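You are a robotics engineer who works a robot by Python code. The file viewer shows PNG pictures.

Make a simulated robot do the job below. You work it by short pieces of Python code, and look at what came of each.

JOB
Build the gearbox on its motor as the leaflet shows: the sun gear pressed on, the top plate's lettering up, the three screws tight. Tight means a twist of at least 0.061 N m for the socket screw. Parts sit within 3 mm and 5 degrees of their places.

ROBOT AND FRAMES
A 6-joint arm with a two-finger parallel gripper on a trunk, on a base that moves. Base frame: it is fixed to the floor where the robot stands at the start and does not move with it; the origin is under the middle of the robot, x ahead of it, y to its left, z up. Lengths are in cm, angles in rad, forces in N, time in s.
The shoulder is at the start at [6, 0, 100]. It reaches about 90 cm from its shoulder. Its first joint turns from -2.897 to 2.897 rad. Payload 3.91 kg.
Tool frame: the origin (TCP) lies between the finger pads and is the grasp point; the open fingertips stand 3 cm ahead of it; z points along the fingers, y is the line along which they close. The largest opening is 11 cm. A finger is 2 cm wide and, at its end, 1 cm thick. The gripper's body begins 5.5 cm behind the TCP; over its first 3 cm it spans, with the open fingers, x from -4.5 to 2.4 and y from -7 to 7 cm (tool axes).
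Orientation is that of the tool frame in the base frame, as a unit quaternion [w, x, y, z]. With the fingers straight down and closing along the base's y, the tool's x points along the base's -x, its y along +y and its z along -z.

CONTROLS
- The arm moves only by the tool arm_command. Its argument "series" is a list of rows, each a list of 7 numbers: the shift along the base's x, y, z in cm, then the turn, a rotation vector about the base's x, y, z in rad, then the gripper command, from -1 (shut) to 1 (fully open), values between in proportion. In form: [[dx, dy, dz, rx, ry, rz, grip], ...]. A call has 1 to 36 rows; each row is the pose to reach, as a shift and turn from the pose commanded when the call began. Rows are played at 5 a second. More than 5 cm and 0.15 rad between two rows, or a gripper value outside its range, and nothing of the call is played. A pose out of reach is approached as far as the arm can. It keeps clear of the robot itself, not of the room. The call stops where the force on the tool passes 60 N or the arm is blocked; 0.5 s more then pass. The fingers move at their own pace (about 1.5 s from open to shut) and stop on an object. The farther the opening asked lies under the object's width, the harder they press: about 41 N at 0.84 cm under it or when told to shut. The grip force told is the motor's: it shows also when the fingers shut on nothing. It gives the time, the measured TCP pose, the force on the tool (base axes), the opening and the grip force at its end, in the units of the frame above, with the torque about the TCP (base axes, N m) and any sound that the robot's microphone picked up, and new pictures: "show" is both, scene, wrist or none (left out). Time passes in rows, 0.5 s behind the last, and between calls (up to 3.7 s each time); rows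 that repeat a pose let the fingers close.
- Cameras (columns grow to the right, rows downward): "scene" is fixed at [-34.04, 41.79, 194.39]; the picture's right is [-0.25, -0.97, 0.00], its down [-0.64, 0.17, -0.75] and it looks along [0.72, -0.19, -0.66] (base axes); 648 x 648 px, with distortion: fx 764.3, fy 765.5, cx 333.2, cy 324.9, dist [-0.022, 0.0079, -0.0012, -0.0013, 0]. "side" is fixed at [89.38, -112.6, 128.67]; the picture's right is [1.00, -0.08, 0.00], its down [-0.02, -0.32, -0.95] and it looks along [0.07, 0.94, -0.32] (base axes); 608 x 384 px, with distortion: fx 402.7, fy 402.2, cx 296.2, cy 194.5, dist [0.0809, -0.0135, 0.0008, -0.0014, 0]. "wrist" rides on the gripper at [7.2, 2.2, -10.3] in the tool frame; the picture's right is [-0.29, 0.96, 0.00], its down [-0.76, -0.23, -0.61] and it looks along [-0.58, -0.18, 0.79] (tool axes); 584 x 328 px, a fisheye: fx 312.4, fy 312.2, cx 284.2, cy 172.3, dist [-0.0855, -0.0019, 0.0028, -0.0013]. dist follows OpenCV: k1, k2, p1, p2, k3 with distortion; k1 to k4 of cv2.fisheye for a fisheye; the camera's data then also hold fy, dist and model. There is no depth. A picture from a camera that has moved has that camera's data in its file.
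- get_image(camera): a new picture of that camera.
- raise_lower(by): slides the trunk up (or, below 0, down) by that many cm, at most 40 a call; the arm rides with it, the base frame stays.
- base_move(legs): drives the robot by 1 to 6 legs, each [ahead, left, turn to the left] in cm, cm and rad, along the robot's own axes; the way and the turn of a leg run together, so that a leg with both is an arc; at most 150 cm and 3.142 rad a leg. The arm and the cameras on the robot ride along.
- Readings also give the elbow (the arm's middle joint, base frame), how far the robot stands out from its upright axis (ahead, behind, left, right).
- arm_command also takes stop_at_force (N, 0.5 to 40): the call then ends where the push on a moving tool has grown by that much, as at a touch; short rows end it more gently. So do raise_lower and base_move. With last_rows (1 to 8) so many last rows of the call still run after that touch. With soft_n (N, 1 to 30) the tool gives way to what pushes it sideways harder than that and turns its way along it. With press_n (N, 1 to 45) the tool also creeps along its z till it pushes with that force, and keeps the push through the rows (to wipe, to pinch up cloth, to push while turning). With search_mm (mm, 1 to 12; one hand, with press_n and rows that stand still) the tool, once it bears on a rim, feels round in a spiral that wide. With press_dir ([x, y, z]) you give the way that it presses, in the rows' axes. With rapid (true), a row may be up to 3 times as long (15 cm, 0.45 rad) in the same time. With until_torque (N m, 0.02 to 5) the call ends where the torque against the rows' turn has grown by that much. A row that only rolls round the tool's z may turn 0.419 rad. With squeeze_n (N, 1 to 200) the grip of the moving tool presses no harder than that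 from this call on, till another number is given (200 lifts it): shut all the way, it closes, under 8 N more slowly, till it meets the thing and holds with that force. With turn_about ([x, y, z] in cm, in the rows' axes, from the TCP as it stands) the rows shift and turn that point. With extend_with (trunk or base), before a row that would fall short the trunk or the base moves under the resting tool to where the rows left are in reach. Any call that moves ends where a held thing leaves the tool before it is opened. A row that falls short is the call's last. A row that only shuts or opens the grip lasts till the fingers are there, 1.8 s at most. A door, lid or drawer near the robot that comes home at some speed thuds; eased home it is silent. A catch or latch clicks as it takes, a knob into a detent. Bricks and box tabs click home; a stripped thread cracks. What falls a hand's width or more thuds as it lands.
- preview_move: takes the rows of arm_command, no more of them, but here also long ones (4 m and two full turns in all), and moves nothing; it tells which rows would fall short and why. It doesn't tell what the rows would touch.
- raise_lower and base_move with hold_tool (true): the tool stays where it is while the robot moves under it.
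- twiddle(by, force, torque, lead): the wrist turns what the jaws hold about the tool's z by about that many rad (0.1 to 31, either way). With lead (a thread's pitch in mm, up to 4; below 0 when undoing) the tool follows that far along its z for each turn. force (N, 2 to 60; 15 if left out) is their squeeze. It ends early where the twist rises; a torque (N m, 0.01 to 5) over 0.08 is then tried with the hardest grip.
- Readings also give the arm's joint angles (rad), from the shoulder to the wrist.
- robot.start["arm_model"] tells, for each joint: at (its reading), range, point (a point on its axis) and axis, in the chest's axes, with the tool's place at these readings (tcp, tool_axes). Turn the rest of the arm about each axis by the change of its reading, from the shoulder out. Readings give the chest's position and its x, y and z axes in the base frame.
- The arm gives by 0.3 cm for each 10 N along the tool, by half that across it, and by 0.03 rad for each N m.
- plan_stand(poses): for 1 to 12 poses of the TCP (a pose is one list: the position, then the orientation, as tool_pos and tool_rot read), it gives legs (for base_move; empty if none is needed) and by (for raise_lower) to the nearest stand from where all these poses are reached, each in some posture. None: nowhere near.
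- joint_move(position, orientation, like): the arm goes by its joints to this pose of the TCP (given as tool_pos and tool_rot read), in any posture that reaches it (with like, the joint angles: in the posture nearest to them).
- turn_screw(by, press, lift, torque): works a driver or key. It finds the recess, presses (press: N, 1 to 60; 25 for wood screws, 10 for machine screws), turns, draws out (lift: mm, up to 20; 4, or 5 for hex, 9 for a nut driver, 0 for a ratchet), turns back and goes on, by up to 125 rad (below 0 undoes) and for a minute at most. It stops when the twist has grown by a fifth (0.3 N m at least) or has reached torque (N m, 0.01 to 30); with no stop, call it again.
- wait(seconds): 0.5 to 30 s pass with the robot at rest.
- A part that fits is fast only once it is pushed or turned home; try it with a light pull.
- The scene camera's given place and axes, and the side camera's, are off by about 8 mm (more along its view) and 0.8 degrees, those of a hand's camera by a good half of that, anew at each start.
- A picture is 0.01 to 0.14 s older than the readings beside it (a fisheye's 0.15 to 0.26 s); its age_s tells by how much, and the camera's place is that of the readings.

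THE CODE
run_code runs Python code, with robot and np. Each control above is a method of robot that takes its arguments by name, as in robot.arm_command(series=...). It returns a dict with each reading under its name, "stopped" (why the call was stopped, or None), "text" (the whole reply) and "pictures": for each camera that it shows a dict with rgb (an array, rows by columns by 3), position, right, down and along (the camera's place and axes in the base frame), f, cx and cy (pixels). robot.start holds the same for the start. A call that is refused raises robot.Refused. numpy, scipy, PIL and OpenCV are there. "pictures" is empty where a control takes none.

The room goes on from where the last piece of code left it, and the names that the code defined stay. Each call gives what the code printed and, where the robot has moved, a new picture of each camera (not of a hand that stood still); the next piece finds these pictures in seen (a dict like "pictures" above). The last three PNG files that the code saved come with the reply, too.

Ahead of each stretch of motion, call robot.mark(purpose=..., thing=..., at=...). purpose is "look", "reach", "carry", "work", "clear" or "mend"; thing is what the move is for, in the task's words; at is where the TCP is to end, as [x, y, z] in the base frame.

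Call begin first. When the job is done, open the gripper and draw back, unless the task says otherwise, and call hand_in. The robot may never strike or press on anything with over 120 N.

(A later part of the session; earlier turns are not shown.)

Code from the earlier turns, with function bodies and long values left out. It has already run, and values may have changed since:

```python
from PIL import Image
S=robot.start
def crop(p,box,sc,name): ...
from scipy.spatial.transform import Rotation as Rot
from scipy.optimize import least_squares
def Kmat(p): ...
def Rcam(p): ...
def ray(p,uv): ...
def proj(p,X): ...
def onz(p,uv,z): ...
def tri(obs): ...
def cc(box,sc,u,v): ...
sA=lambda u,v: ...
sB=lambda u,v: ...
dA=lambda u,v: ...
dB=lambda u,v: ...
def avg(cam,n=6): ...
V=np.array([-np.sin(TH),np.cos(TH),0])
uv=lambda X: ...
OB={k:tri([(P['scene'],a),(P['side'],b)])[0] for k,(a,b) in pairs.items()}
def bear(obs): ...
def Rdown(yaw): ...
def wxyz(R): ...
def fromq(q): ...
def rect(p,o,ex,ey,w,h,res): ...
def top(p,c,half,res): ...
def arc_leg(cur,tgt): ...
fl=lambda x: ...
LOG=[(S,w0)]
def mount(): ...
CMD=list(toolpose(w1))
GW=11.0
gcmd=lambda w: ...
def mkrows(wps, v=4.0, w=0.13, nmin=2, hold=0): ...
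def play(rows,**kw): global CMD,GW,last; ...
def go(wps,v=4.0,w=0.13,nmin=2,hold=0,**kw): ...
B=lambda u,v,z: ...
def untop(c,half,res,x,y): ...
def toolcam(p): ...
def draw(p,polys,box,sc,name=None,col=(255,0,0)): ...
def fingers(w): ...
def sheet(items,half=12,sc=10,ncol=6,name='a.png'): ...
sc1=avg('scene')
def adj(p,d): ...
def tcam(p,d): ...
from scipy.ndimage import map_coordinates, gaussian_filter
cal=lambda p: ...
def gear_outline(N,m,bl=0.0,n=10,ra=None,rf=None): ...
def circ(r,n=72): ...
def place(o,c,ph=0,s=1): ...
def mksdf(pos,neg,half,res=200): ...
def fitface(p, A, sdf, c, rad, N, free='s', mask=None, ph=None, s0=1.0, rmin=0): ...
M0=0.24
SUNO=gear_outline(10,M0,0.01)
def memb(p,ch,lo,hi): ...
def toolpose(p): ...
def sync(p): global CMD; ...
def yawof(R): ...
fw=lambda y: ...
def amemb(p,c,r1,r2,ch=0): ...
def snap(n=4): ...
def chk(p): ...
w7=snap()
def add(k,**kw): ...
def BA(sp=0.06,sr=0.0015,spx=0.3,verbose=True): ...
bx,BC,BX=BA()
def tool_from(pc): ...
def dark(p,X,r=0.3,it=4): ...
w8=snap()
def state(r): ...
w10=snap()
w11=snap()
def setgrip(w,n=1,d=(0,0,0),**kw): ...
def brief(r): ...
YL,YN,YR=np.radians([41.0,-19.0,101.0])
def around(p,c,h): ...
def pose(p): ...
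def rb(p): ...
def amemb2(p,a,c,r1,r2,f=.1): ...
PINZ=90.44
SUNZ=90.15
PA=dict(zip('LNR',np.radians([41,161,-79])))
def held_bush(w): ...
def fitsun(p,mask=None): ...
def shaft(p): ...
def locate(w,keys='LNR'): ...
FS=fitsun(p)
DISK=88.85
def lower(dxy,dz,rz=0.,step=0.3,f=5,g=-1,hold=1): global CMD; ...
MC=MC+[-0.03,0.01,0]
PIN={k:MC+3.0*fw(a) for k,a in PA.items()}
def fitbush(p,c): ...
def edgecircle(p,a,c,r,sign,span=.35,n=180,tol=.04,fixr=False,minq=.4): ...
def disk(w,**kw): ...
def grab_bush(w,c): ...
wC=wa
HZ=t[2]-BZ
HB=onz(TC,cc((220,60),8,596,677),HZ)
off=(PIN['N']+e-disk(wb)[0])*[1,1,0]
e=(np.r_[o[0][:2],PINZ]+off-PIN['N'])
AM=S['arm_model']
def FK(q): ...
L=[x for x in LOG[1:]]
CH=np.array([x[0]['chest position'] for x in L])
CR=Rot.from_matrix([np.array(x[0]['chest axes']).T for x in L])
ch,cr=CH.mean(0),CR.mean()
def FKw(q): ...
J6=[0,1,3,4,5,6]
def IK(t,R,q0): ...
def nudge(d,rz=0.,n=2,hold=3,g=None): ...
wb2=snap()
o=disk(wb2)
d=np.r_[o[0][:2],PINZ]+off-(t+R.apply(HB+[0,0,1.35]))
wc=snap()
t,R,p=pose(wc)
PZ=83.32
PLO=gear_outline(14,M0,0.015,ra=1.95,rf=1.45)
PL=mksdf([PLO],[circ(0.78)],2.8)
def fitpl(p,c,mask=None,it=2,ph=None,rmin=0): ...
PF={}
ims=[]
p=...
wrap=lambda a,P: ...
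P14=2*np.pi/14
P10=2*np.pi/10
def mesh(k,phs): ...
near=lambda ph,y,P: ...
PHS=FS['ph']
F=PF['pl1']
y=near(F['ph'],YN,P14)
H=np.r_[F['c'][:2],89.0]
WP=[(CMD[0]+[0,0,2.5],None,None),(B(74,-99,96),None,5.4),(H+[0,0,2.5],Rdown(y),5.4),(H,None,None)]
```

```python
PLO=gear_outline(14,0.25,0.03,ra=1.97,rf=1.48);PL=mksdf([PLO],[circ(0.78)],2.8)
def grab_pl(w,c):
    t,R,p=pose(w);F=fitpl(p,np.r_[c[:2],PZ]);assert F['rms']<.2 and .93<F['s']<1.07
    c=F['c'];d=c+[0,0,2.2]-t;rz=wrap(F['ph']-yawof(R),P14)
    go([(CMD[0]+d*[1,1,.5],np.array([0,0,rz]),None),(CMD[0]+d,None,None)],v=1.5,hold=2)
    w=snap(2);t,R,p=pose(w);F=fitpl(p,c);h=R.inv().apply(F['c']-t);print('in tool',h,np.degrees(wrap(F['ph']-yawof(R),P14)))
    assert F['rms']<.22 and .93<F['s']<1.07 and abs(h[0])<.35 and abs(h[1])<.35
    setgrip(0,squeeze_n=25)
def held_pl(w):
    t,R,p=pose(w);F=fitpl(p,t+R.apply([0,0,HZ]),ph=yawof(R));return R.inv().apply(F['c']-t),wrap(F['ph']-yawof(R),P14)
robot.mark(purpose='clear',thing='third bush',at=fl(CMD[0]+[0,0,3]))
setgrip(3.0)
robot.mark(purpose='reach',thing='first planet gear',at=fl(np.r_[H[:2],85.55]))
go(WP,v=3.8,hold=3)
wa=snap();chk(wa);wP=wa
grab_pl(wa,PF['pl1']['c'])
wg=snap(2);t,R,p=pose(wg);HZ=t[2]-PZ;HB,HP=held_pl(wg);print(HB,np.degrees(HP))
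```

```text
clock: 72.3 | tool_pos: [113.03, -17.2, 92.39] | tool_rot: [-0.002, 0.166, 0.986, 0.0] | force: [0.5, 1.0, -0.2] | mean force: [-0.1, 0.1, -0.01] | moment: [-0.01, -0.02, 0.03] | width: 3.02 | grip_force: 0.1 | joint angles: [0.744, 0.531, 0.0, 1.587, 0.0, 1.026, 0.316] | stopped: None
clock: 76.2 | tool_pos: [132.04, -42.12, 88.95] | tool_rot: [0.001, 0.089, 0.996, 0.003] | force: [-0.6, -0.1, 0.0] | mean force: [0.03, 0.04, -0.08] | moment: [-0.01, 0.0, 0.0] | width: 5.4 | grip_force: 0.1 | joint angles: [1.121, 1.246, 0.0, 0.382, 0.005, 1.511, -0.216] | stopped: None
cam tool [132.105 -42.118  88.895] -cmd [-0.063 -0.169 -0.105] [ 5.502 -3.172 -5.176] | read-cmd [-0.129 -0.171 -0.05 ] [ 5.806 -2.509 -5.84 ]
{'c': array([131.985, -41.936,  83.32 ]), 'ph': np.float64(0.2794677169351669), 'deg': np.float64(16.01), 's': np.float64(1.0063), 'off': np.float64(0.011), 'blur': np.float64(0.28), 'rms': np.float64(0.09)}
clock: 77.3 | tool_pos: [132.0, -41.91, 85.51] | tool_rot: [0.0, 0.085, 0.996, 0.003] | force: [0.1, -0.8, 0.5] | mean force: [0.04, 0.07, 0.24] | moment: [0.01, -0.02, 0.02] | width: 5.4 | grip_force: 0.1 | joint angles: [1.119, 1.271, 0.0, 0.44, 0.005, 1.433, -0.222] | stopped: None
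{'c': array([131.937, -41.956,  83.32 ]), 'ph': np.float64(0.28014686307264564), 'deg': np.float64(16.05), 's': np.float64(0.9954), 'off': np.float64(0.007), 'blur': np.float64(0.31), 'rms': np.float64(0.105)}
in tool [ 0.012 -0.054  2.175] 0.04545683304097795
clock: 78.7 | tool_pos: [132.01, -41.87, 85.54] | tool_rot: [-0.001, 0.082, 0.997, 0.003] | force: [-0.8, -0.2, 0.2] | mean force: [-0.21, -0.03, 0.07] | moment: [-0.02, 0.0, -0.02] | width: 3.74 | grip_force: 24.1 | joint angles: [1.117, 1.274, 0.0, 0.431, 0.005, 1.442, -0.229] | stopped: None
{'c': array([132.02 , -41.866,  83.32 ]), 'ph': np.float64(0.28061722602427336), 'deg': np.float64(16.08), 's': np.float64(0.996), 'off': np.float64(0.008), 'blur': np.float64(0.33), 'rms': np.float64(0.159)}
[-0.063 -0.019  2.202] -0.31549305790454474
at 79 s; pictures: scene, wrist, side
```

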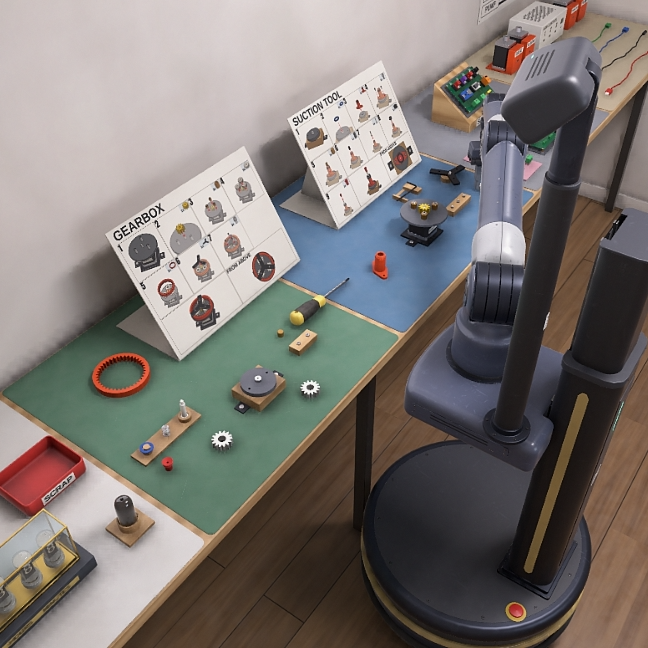

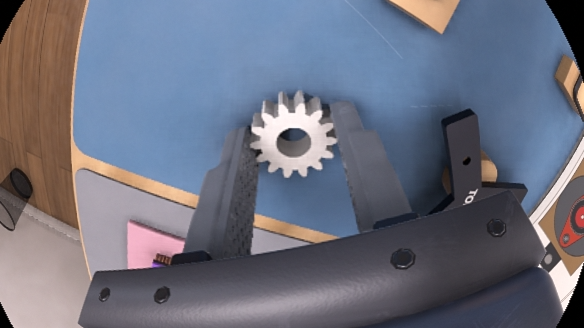

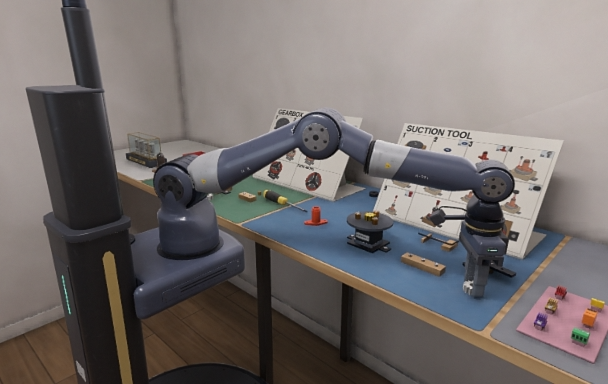

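```python
PT=1.22
CMD[1]=Rot.from_rotvec([0.002,0.001,-0.002])*CMD[1]
k='N';y=near(mesh(k,PHS)-HP,YN,P14);T=PIN[k]+[-.05,.02,.4]-Rdown(y).apply(HB+[0,0,PT])
robot.mark(purpose='carry',thing='first planet gear',at=fl(T-[0,0,2]))
go([(CMD[0]+[0,0,3.5]+0.3*V,None,None),(B(73,-104,95.5),None,None),(T+[0,0,1.5],Rdown(y),None),(T,None,None)],v=3.5,hold=3)
wb=snap();chk(wb);E=locate(wb,'LR');t,R,p=pose(wb)
def showpl(w,e,name='a.png',box=(190,50,410,230)):
    t,R,p=pose(w);draw(p,[place(circ(.42),PIN[k]+e) for k in PIN]+[place(PLO,t+R.apply(HB),yawof(R)+HP),place(circ(.78),t+R.apply(HB)),place(circ(.78),t+R.apply(HB+[0,0,PT])),place(SUNO,np.r_[MC[:2],SUNZ]+e,PHS)],box,6,name)
showpl(wb,E['L']);print(disk(wb)[0]-MC)
```

```text
clock: 83.0 | tool_pos: [113.33, -17.36, 94.42] | tool_rot: [0.001, 0.192, 0.981, 0.0] | force: [0.2, -0.3, -0.3] | mean force: [0.02, 0.13, 0.02] | moment: [0.0, -0.01, -0.04] | width: 3.74 | grip_force: 24.1 | joint angles: [0.745, 0.501, 0.0, 1.562, -0.003, 1.077, 0.368] | stopped: None
cam tool [113.252 -17.371  94.397] -cmd [ 0.058 -0.161  0.135] [-4.99  -1.749  2.223] | read-cmd [ 0.136 -0.149  0.158] [-0.387 -1.963  2.301]
{'L': array([ 0.537, -0.35 ,  0.   ]), 'R': array([ 0.045, -0.062,  0.   ]), 'S': array([0.126, 0.047, 0.   ])}
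[-0.021 -0.001 -1.59 ]
at 83 s; pictures: scene, wrist, side, a.png
```

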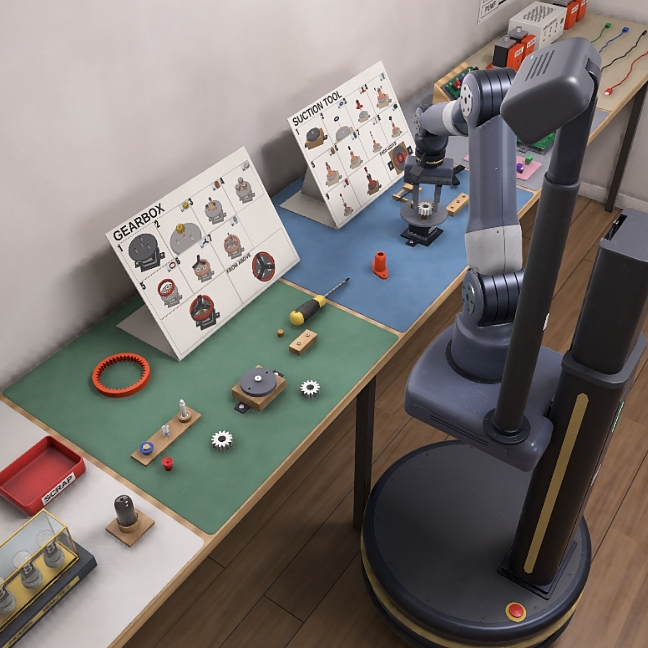

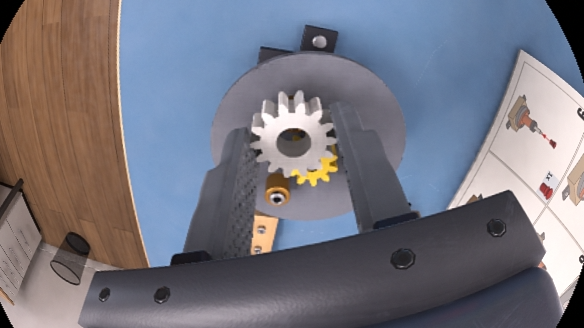

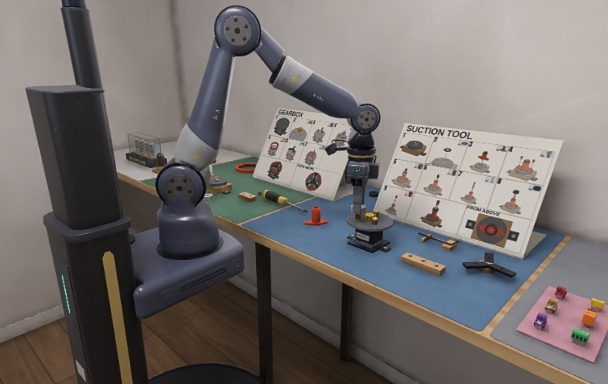

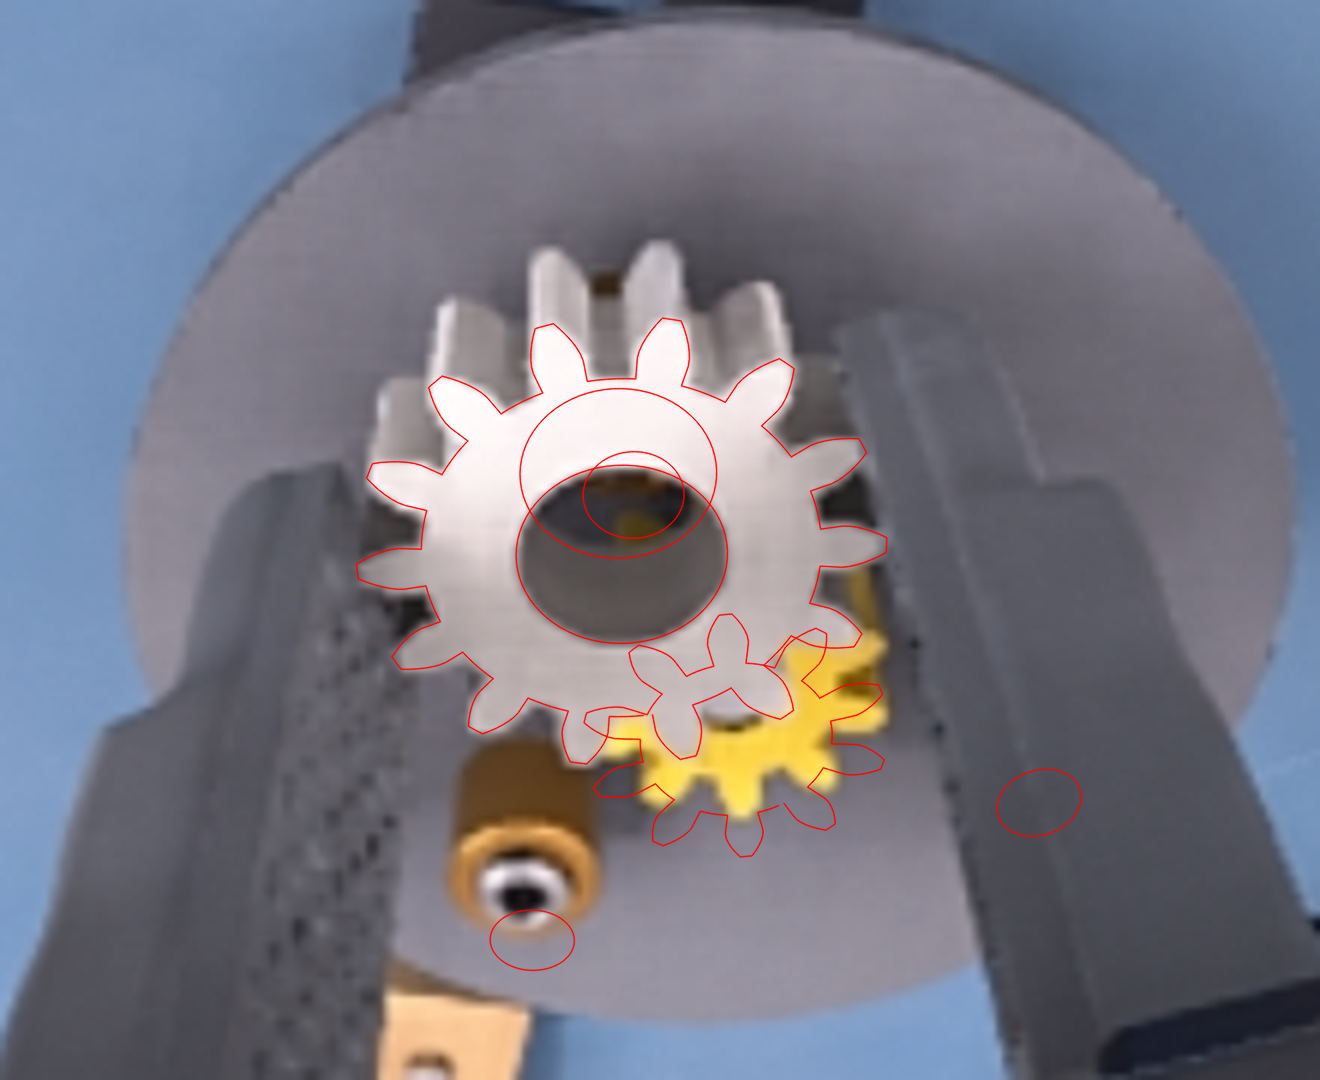

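```python
def rimpx(w):
    t,R,p=pose(w);a=p['rgb'].astype(float);a=(a[...,2]-a[...,0]);n=180
    an=np.linspace(0,2*np.pi,n,endpoint=False);D=np.c_[np.cos(an),np.sin(an)];s=np.linspace(-.5,.5,101)
    X=np.concatenate([MC[:2]+D[:,None]*(5.85+s)[None,:,None],np.full((n,101,1),DISK)],2);q=proj(p,X.reshape(-1,3))
    v=map_coordinates(a,q[:,::-1].T,order=3,cval=np.nan).reshape(n,101);ok=np.isfinite(v).all(1);v=np.nan_to_num(v)
    g=gaussian_filter(v,(0,4),order=(0,1));i=g.argmax(1);ok&=(i>8)&(i<92)&(v[:,-8:].mean(1)>35)&(np.abs(v[:,:8].mean(1))<22)
    return q.reshape(n,101,2)[np.arange(n),i][ok]
DP=[5.83,DISK,0.4]
def mres(p,px,pins,e,DP):
    o=p['position'];c=MC+e;X=onz(p,px,DP[1]+e[2]);nr=X[:,:2]-c[:2];vis=((o[:2]-X[:,:2])*nr).sum(1)>0
    X2=onz(p,px,DP[1]-DP[2]+e[2]);X[vis]=X2[vis]
    r=[np.linalg.norm(X[:,:2]-c[:2],axis=1)-DP[0]]
    for k,q in pins.items(): r.append(3*(onz(p,q,PINZ+e[2])-PIN[k]-e)[:2])
    return np.concatenate(r)
def mobs(w,keys):
    p=pose(w)[2];return p,rimpx(w),{k:proj(p,dark(p,PIN[k])) for k in keys}
byclk=lambda c:[x[1] for x in LOG if x[0]['clock']==c][-1]
cs=[mobs(w,k) for w,k in((w7,'NR'),(w8,'LNR'),(w10,'LNR'),(w11,'LNR'),(byclk(34.0),'NR'),(byclk(67.0),'N'),(byclk(50.1),'R'),(wb,'R'))]
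f=lambda x:np.concatenate([mres(*c,x[3+3*i:6+3*i],x[:3]) for i,c in enumerate(cs)])
s=least_squares(f,np.r_[DP,np.zeros(3*len(cs))],loss='soft_l1',f_scale=.02);s=least_squares(f,s.x,loss='cauchy',f_scale=.03);DP=s.x[:3];print(DP,s.x[3:].reshape(-1,3),np.median(np.abs(s.fun)))
def mloc(w,keys=''):
    c=mobs(w,keys);f=lambda e:mres(*c,e,DP);s=least_squares(f,np.zeros(3),loss='soft_l1',f_scale=.02);s=least_squares(f,s.x,loss='cauchy',f_scale=.03)
    print('mloc',s.x,len(c[1]),(np.abs(s.fun)<.04).sum(),s.fun[len(c[1]):]/3);return s.x
mloc(wb);e=mloc(wb,'R');t,R,p=pose(wb);d=PIN['N']+e-(t+R.apply(HB+[0,0,PT]));print(d,np.degrees(wrap(mesh('N',PHS)-HP-yawof(R),P14)));showpl(wb,e)
```

```text
[ 5.869 88.746  0.584] [[ 0.055 -0.064  0.109]
 [-0.056 -0.091  0.039]
 [ 0.021 -0.01   0.053]
 [ 0.061  0.04   0.018]
 [-0.016  0.004 -0.065]
 [-0.199  0.074 -0.002]
 [ 0.129  0.065  0.051]
 [-0.001 -0.013  0.082]] 0.005544846378482404
mloc [-0.002 -0.011  0.085] 118 112 []
mloc [-0.002 -0.012  0.084] 118 114 [-0.012  0.001]
[-0.055  0.132 -0.462] -0.12973705054333468
at 83 s; pictures: a.png
```

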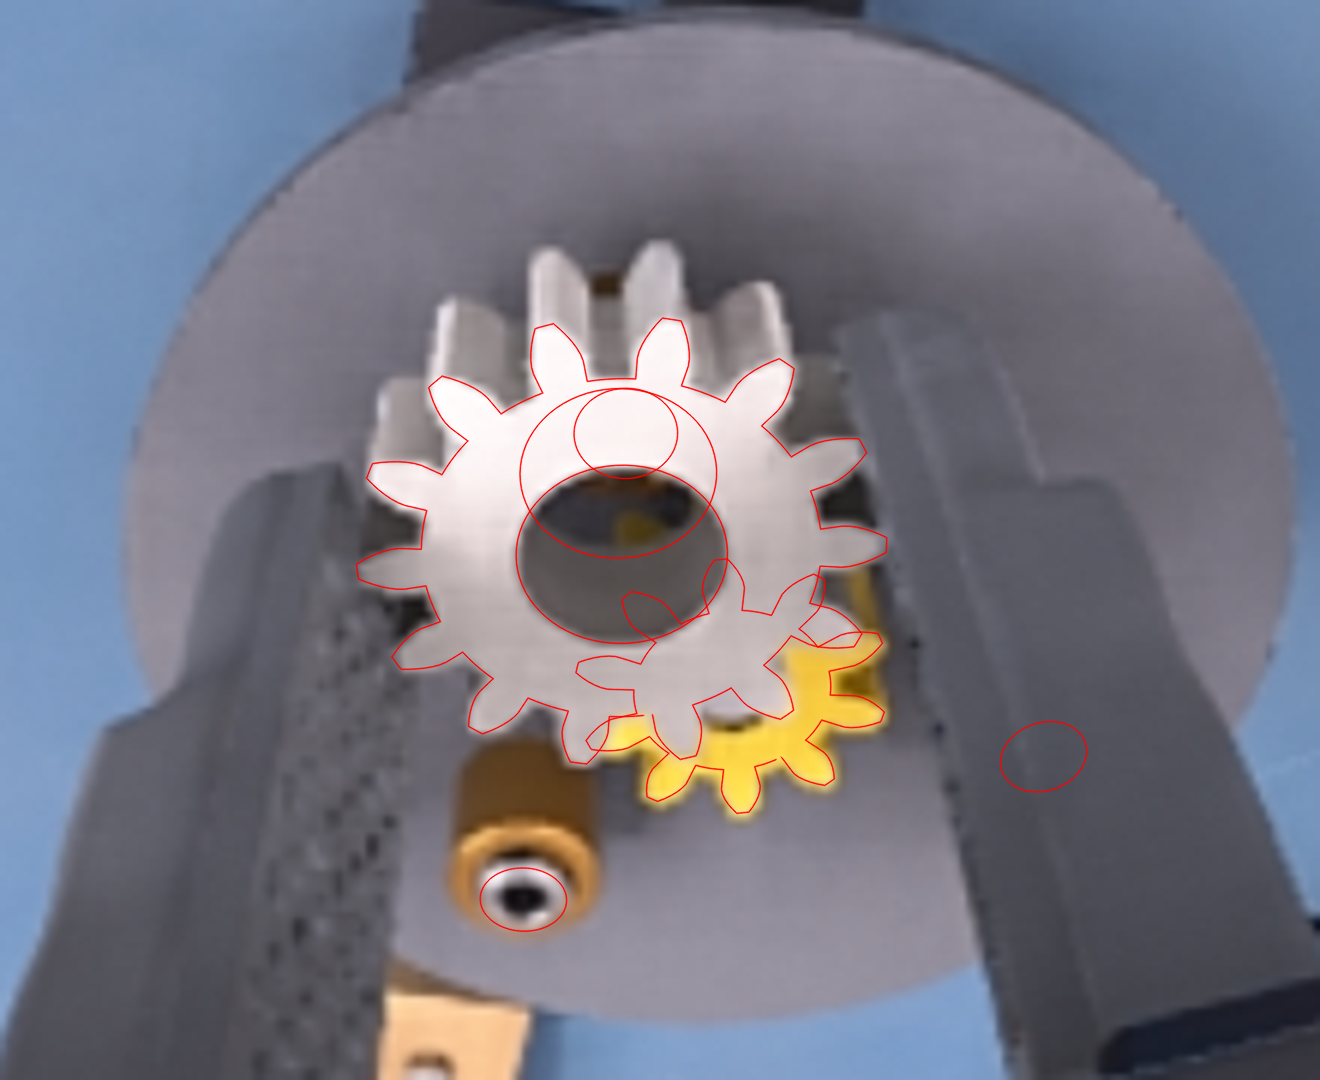

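```python
def pl_err(k,keys=''):
    w=snap();t,R,p=pose(w);e=mloc(w,keys);d=PIN[k]+e-(t+R.apply(HB+[0,0,PT]));rz=wrap(mesh(k,PHS)-HP-yawof(R),P14);print('err',d,np.degrees(rz));return w,e,d,rz
nudge(np.r_[d[:2]*.75,-.4])
w,e,d,rz=pl_err('N','R');assert np.linalg.norm(d[:2])<0.1
r=lower(d*.7,-d[2]+PINZ-DISK+0.08,step=.25,hold=3)
wc,e,d,rz=pl_err('N','R');showpl(wc,e,box=(190,60,410,250))
```

```text
clock: 84.1 | tool_pos: [113.2, -17.27, 93.81] | tool_rot: [0.002, 0.192, 0.981, -0.001] | force: [-0.1, -0.2, -0.4] | mean force: [-0.05, 0.0, -0.58] | moment: [0.01, 0.01, -0.01] | width: 3.74 | grip_force: 24.9 | joint angles: [0.744, 0.508, 0.0, 1.571, -0.003, 1.061, 0.372] | stopped: None
mloc [-0.071 -0.016  0.067] 113 109 [-0.012  0.009]
err [-0.008  0.054  0.108] -0.1570265960390377
clock: 86.5 | tool_pos: [113.13, -17.2, 92.31] | tool_rot: [0.002, 0.192, 0.981, -0.001] | force: [0.1, -1.5, 0.7] | mean force: [1.49, -1.94, 1.26] | moment: [-0.03, -0.07, -0.04] | width: 3.74 | grip_force: 23.9 | joint angles: [0.74, 0.531, 0.0, 1.588, -0.003, 1.019, 0.375] | stopped: None
mloc [-0.056  0.007  0.052] 91 82 [ 0.003 -0.   ]
err [-0.007 -0.044  1.605] -0.18371453263478826
at 87 s; pictures: scene, wrist, side, a.png
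```

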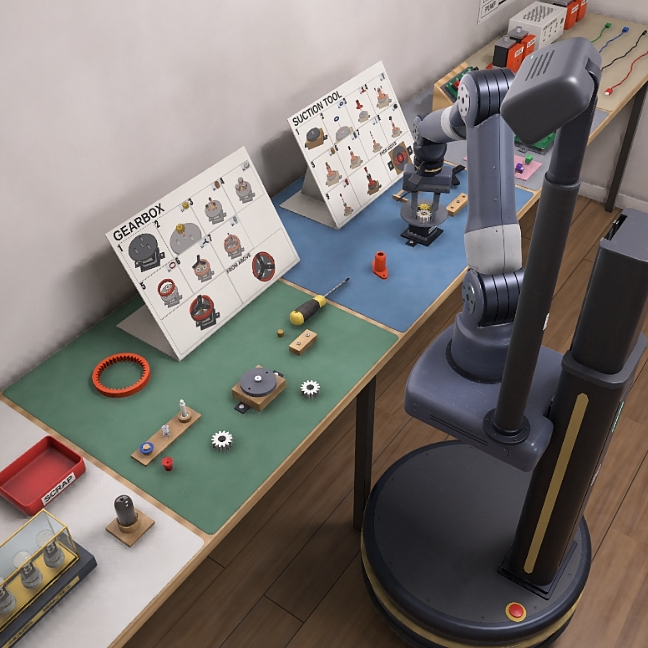

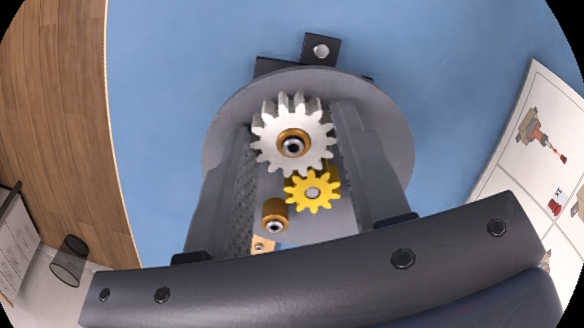

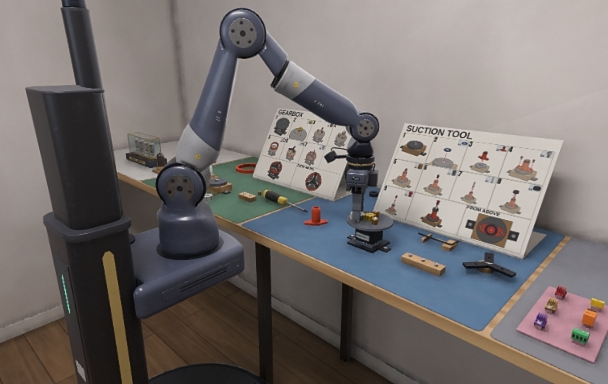

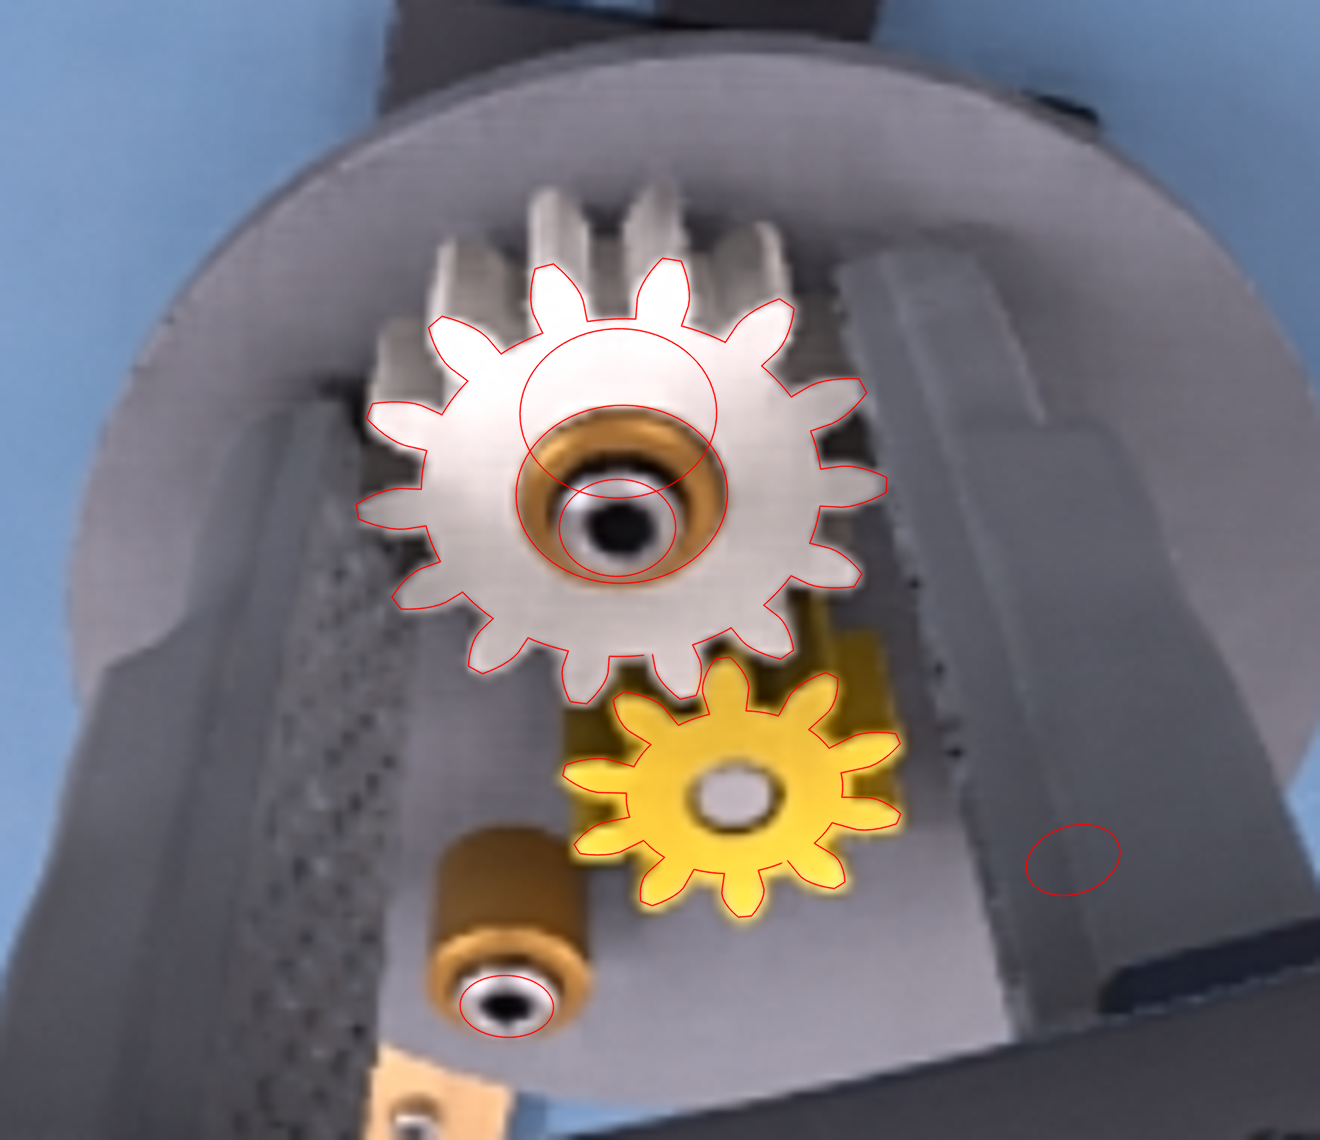

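```python
robot.mark(purpose='clear',thing='first planet gear',at=fl(CMD[0]+[0,0,3]))
setgrip(4.6)
F=PF['pl2'];y=near(F['ph'],np.radians(54),P14);H=np.r_[F['c'][:2],89.0]
robot.mark(purpose='reach',thing='second planet gear',at=fl(np.r_[H[:2],85.55]))
go([(CMD[0]+[0,0,2.5],None,None),(B(73,-72,96),None,5.4),(H+[0,0,3],Rdown(y),5.4),(H,None,None)],v=4.3,hold=3)
wa=snap();chk(wa)
grab_pl(wa,F['c'])
wg=snap(2);t,R,p=pose(wg);HZ=t[2]-PZ;HB,HP=held_pl(wg);print(HB,np.degrees(HP))
crop(avg('side'),(335,190,405,240),14,'b.png')
```

```text
clock: 87.4 | tool_pos: [113.17, -17.17, 92.26] | tool_rot: [0.002, 0.192, 0.981, -0.001] | force: [1.0, 0.2, 0.2] | mean force: [0.19, -0.54, 0.24] | moment: [-0.02, 0.01, 0.0] | width: 4.6 | grip_force: 0.2 | joint angles: [0.74, 0.532, 0.0, 1.587, -0.003, 1.019, 0.375] | stopped: None
clock: 93.1 | tool_pos: [69.86, 20.69, 88.81] | tool_rot: [0.002, -0.453, 0.892, 0.002] | force: [0.5, -0.7, 0.6] | mean force: [-0.05, 0.06, -0.12] | moment: [0.01, -0.02, -0.01] | width: 5.32 | grip_force: 0.0 | joint angles: [-0.845, 0.473, 0.0, 1.82, 0.0, 0.845, 0.634] | stopped: None
cam tool [70.068 20.947 88.802] -cmd [ 0.112 -0.077 -0.198] [ 2.176 -1.506  0.419] | read-cmd [-0.096 -0.335 -0.19 ] [ 5.375 -1.754 -0.219]
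{'c': array([69.738, 21.079, 83.32 ]), 'ph': np.float64(0.04433775521948142), 'deg': np.float64(2.54), 's': np.float64(0.9962), 'off': np.float64(0.001), 'blur': np.float64(0.24), 'rms': np.float64(0.079)}
clock: 94.2 | tool_pos: [69.9, 21.11, 85.58] | tool_rot: [0.002, -0.453, 0.892, 0.0] | force: [0.2, 0.4, 0.1] | mean force: [0.08, -0.13, 0.1] | moment: [-0.02, -0.01, 0.01] | width: 5.32 | grip_force: 0.1 | joint angles: [-0.852, 0.552, 0.0, 1.829, 0.0, 0.756, 0.641] | stopped: None
{'c': array([69.838, 21.104, 83.32 ]), 'ph': np.float64(0.041946847814489464), 'deg': np.float64(2.4), 's': np.float64(0.9906), 'off': np.float64(0.003), 'blur': np.float64(0.28), 'rms': np.float64(0.084)}
in tool [ 0.03  -0.029  2.235] 0.014342154173627795
clock: 95.8 | tool_pos: [69.89, 21.07, 85.58] | tool_rot: [0.001, -0.452, 0.892, -0.002] | force: [-0.1, -0.5, -0.1] | mean force: [-0.02, -0.07, -0.04] | moment: [0.0, 0.0, 0.01] | width: 3.72 | grip_force: 22.1 | joint angles: [-0.853, 0.553, 0.0, 1.829, -0.003, 0.761, 0.644] | stopped: None
{'c': array([69.93 , 21.121, 83.32 ]), 'ph': np.float64(0.042648004209428284), 'deg': np.float64(2.44), 's': np.float64(1.0002), 'off': np.float64(0.002), 'blur': np.float64(0.31), 'rms': np.float64(0.137)}
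[-0.005 -0.02   2.268] 0.11496561644066941
at 96 s; pictures: scene, wrist, side, b.png
```

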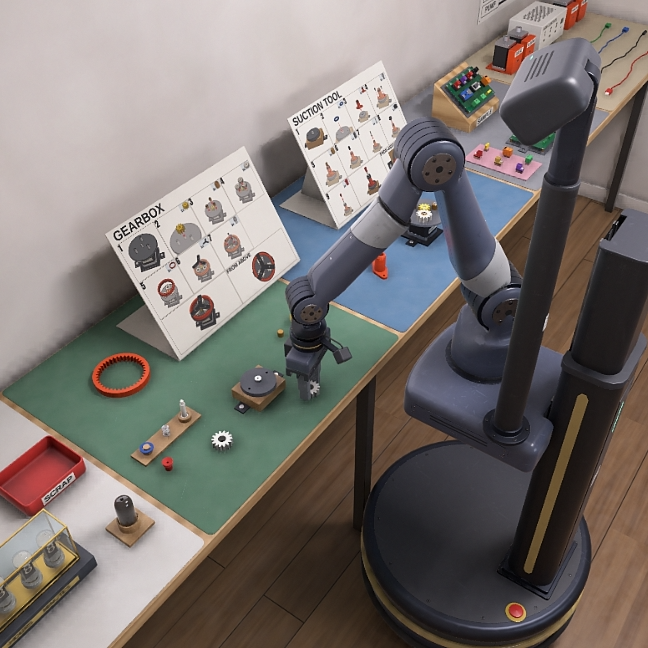

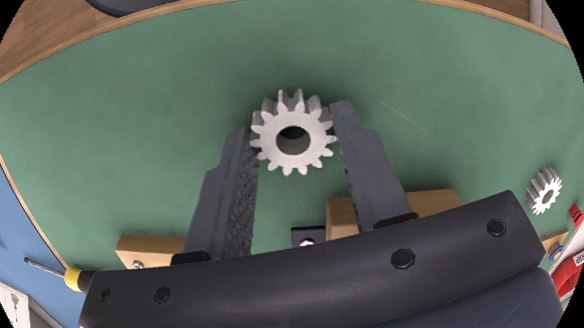

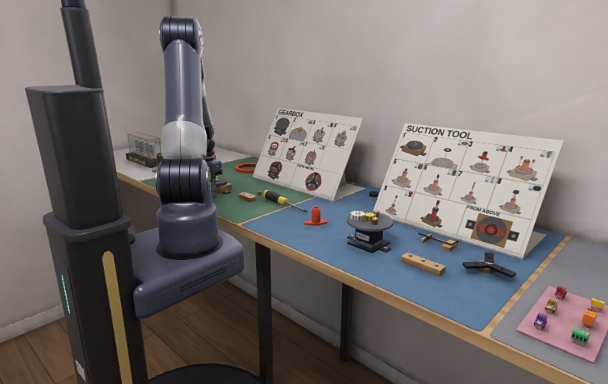

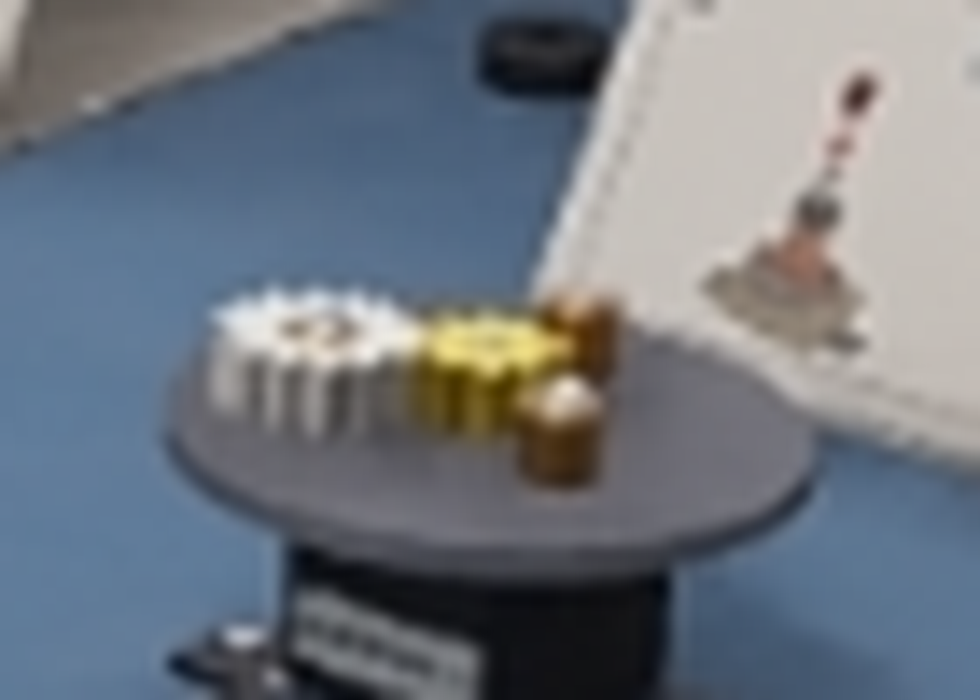

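```python
k='L';y=near(mesh(k,PHS)-HP,np.radians(30),P14);T=PIN[k]+[0,0,.5]-Rdown(y).apply(HB+[0,0,PT])
robot.mark(purpose='carry',thing='second planet gear',at=fl(T-[0,0,2]))
go([(CMD[0]+[0,0,4],None,None),(B(72,-50,95),None,None),(B(77,-76,97),None,None),(T+[0,0,1.5],Rdown(y),None),(T,None,None)],v=4.3,hold=3)
w,e,d,rz=pl_err('L','NR');chk(w);p=pose(w)[2];F=fitsun(p);print(F);F=fitpl(p,np.r_[PIN['N'][:2],90.08],rmin=.9);print(np.degrees(mesh('N',PHS)%P14));showpl(w,e,box=(180,0,400,190))
```

```text
clock: 101.5 | tool_pos: [118.53, -16.2, 94.28] | tool_rot: [0.0, -0.249, 0.969, 0.002] | force: [-0.7, 0.3, 0.1] | mean force: [0.22, -0.14, -0.39] | moment: [0.0, 0.02, 0.03] | width: 3.72 | grip_force: 22.6 | joint angles: [0.721, 0.627, 0.0, 1.365, 0.003, 1.152, -0.497] | stopped: None
mloc [-0.172  0.037 -0.026] 87 84 [-0.025 -0.016 -0.013  0.004]
err [-0.302 -0.066 -0.376] -0.11640452602102049
cam tool [118.499 -16.144  94.276] -cmd [ 0.118  0.121 -0.151] [1.69  1.218 2.25 ] | read-cmd [ 0.149  0.065 -0.148] [3.873 0.992 1.815]
{'c': array([115.955, -18.222,  90.15 ]), 'ph': np.float64(0.06978804795709992), 'deg': np.float64(4.0), 's': np.float64(0.9968), 'off': np.float64(0.009), 'blur': np.float64(0.23), 'rms': np.float64(0.218)}
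{'c': array([113.078, -17.158,  90.08 ]), 'ph': np.float64(0.05958762932243828), 'deg': np.float64(3.41), 's': np.float64(0.972), 'off': np.float64(0.034), 'blur': np.float64(0.17), 'rms': np.float64(0.057)}
3.11923053206636
at 102 s; pictures: scene, wrist, side, a.png
```

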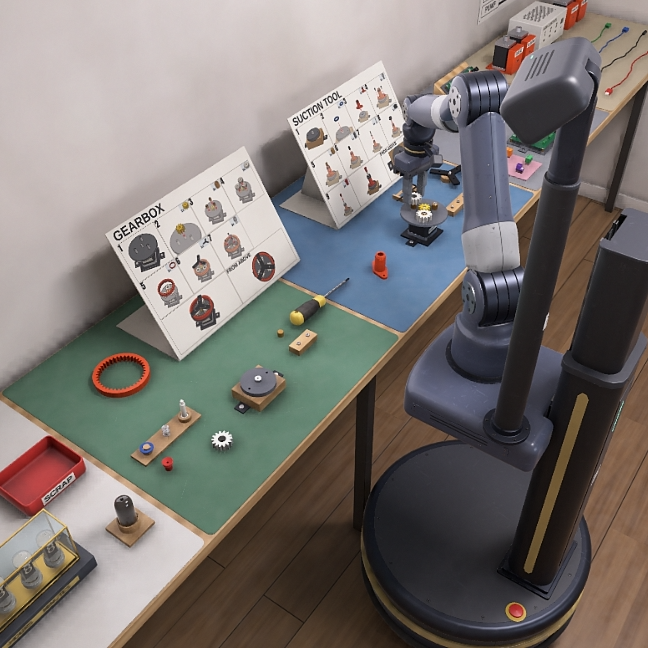

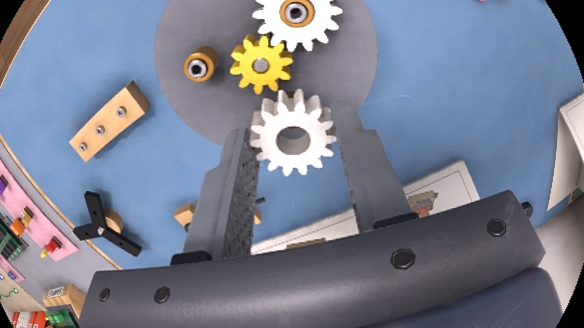

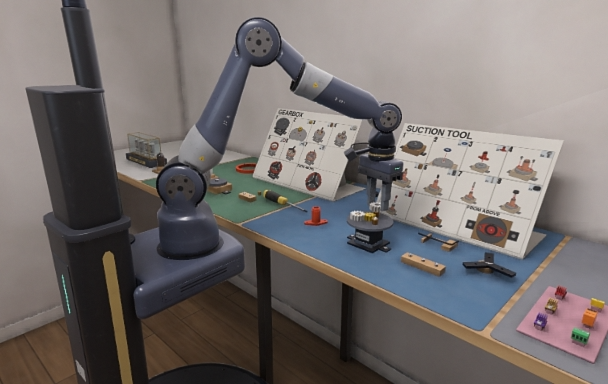

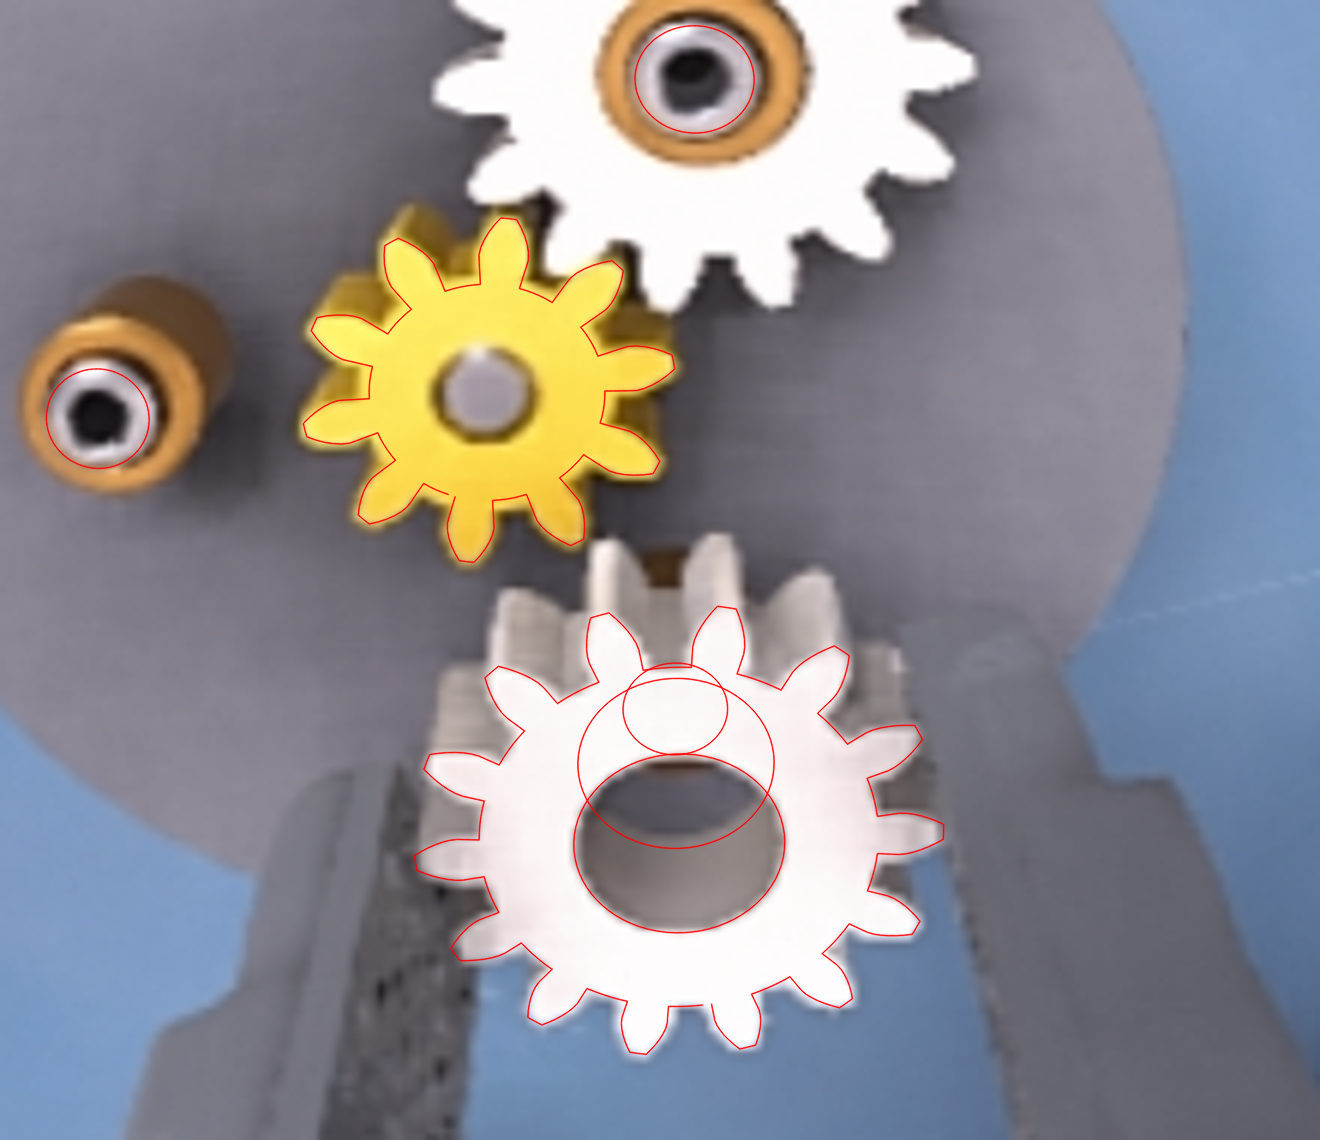

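```python
nudge(np.r_[d[:2]*.85,-.25])
w,e,d,rz=pl_err('L','NR')
if np.linalg.norm(d[:2])>0.09:
    nudge(np.r_[d[:2]*.7,min(0,d[2])]);w,e,d,rz=pl_err('L','NR')
assert np.linalg.norm(d[:2])<0.1
r=lower(d*.5,-d[2]+PINZ-DISK+0.08,step=.25,hold=3)
wc,e,d,rz=pl_err('L','LR');showpl(wc,e,box=(180,0,400,190))
```

```text
clock: 102.6 | tool_pos: [118.23, -16.26, 94.07] | tool_rot: [0.0, -0.249, 0.969, 0.002] | force: [-0.3, 0.2, -0.8] | mean force: [0.43, -0.13, -0.1] | moment: [0.0, -0.01, 0.02] | width: 3.72 | grip_force: 22.3 | joint angles: [0.723, 0.623, 0.0, 1.377, 0.003, 1.143, -0.499] | stopped: None
mloc [ 0.044 -0.006  0.037] 89 90 [-0.012 -0.007 -0.02   0.004]
err [ 0.153 -0.049 -0.118] -0.14197120326560977
clock: 103.7 | tool_pos: [118.33, -16.4, 93.97] | tool_rot: [0.0, -0.249, 0.969, 0.002] | force: [0.6, 0.6, 0.2] | mean force: [0.06, 0.06, -0.27] | moment: [0.01, -0.02, 0.01] | width: 3.72 | grip_force: 22.3 | joint angles: [0.724, 0.627, 0.0, 1.374, 0.003, 1.141, -0.501] | stopped: None
mloc [-0.041 -0.026  0.014] 95 91 [-0.008 -0.01  -0.01   0.01 ]
err [0.009 0.044 0.003] -0.1118439157179035
clock: 106.1 | tool_pos: [118.26, -16.34, 92.44] | tool_rot: [0.001, -0.25, 0.968, 0.001] | force: [2.3, -1.3, 1.7] | mean force: [1.41, -0.7, 1.05] | moment: [-0.06, -0.06, 0.05] | width: 3.72 | grip_force: 22.3 | joint angles: [0.723, 0.646, 0.0, 1.396, 0.002, 1.098, -0.501] | stopped: None
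mloc [-0.057 -0.012  0.061] 105 107 [-0.    -0.003 -0.024 -0.008]
err [0.05  0.024 1.57 ] -0.19697445702940491
at 106 s; pictures: scene, wrist, side, a.png
```

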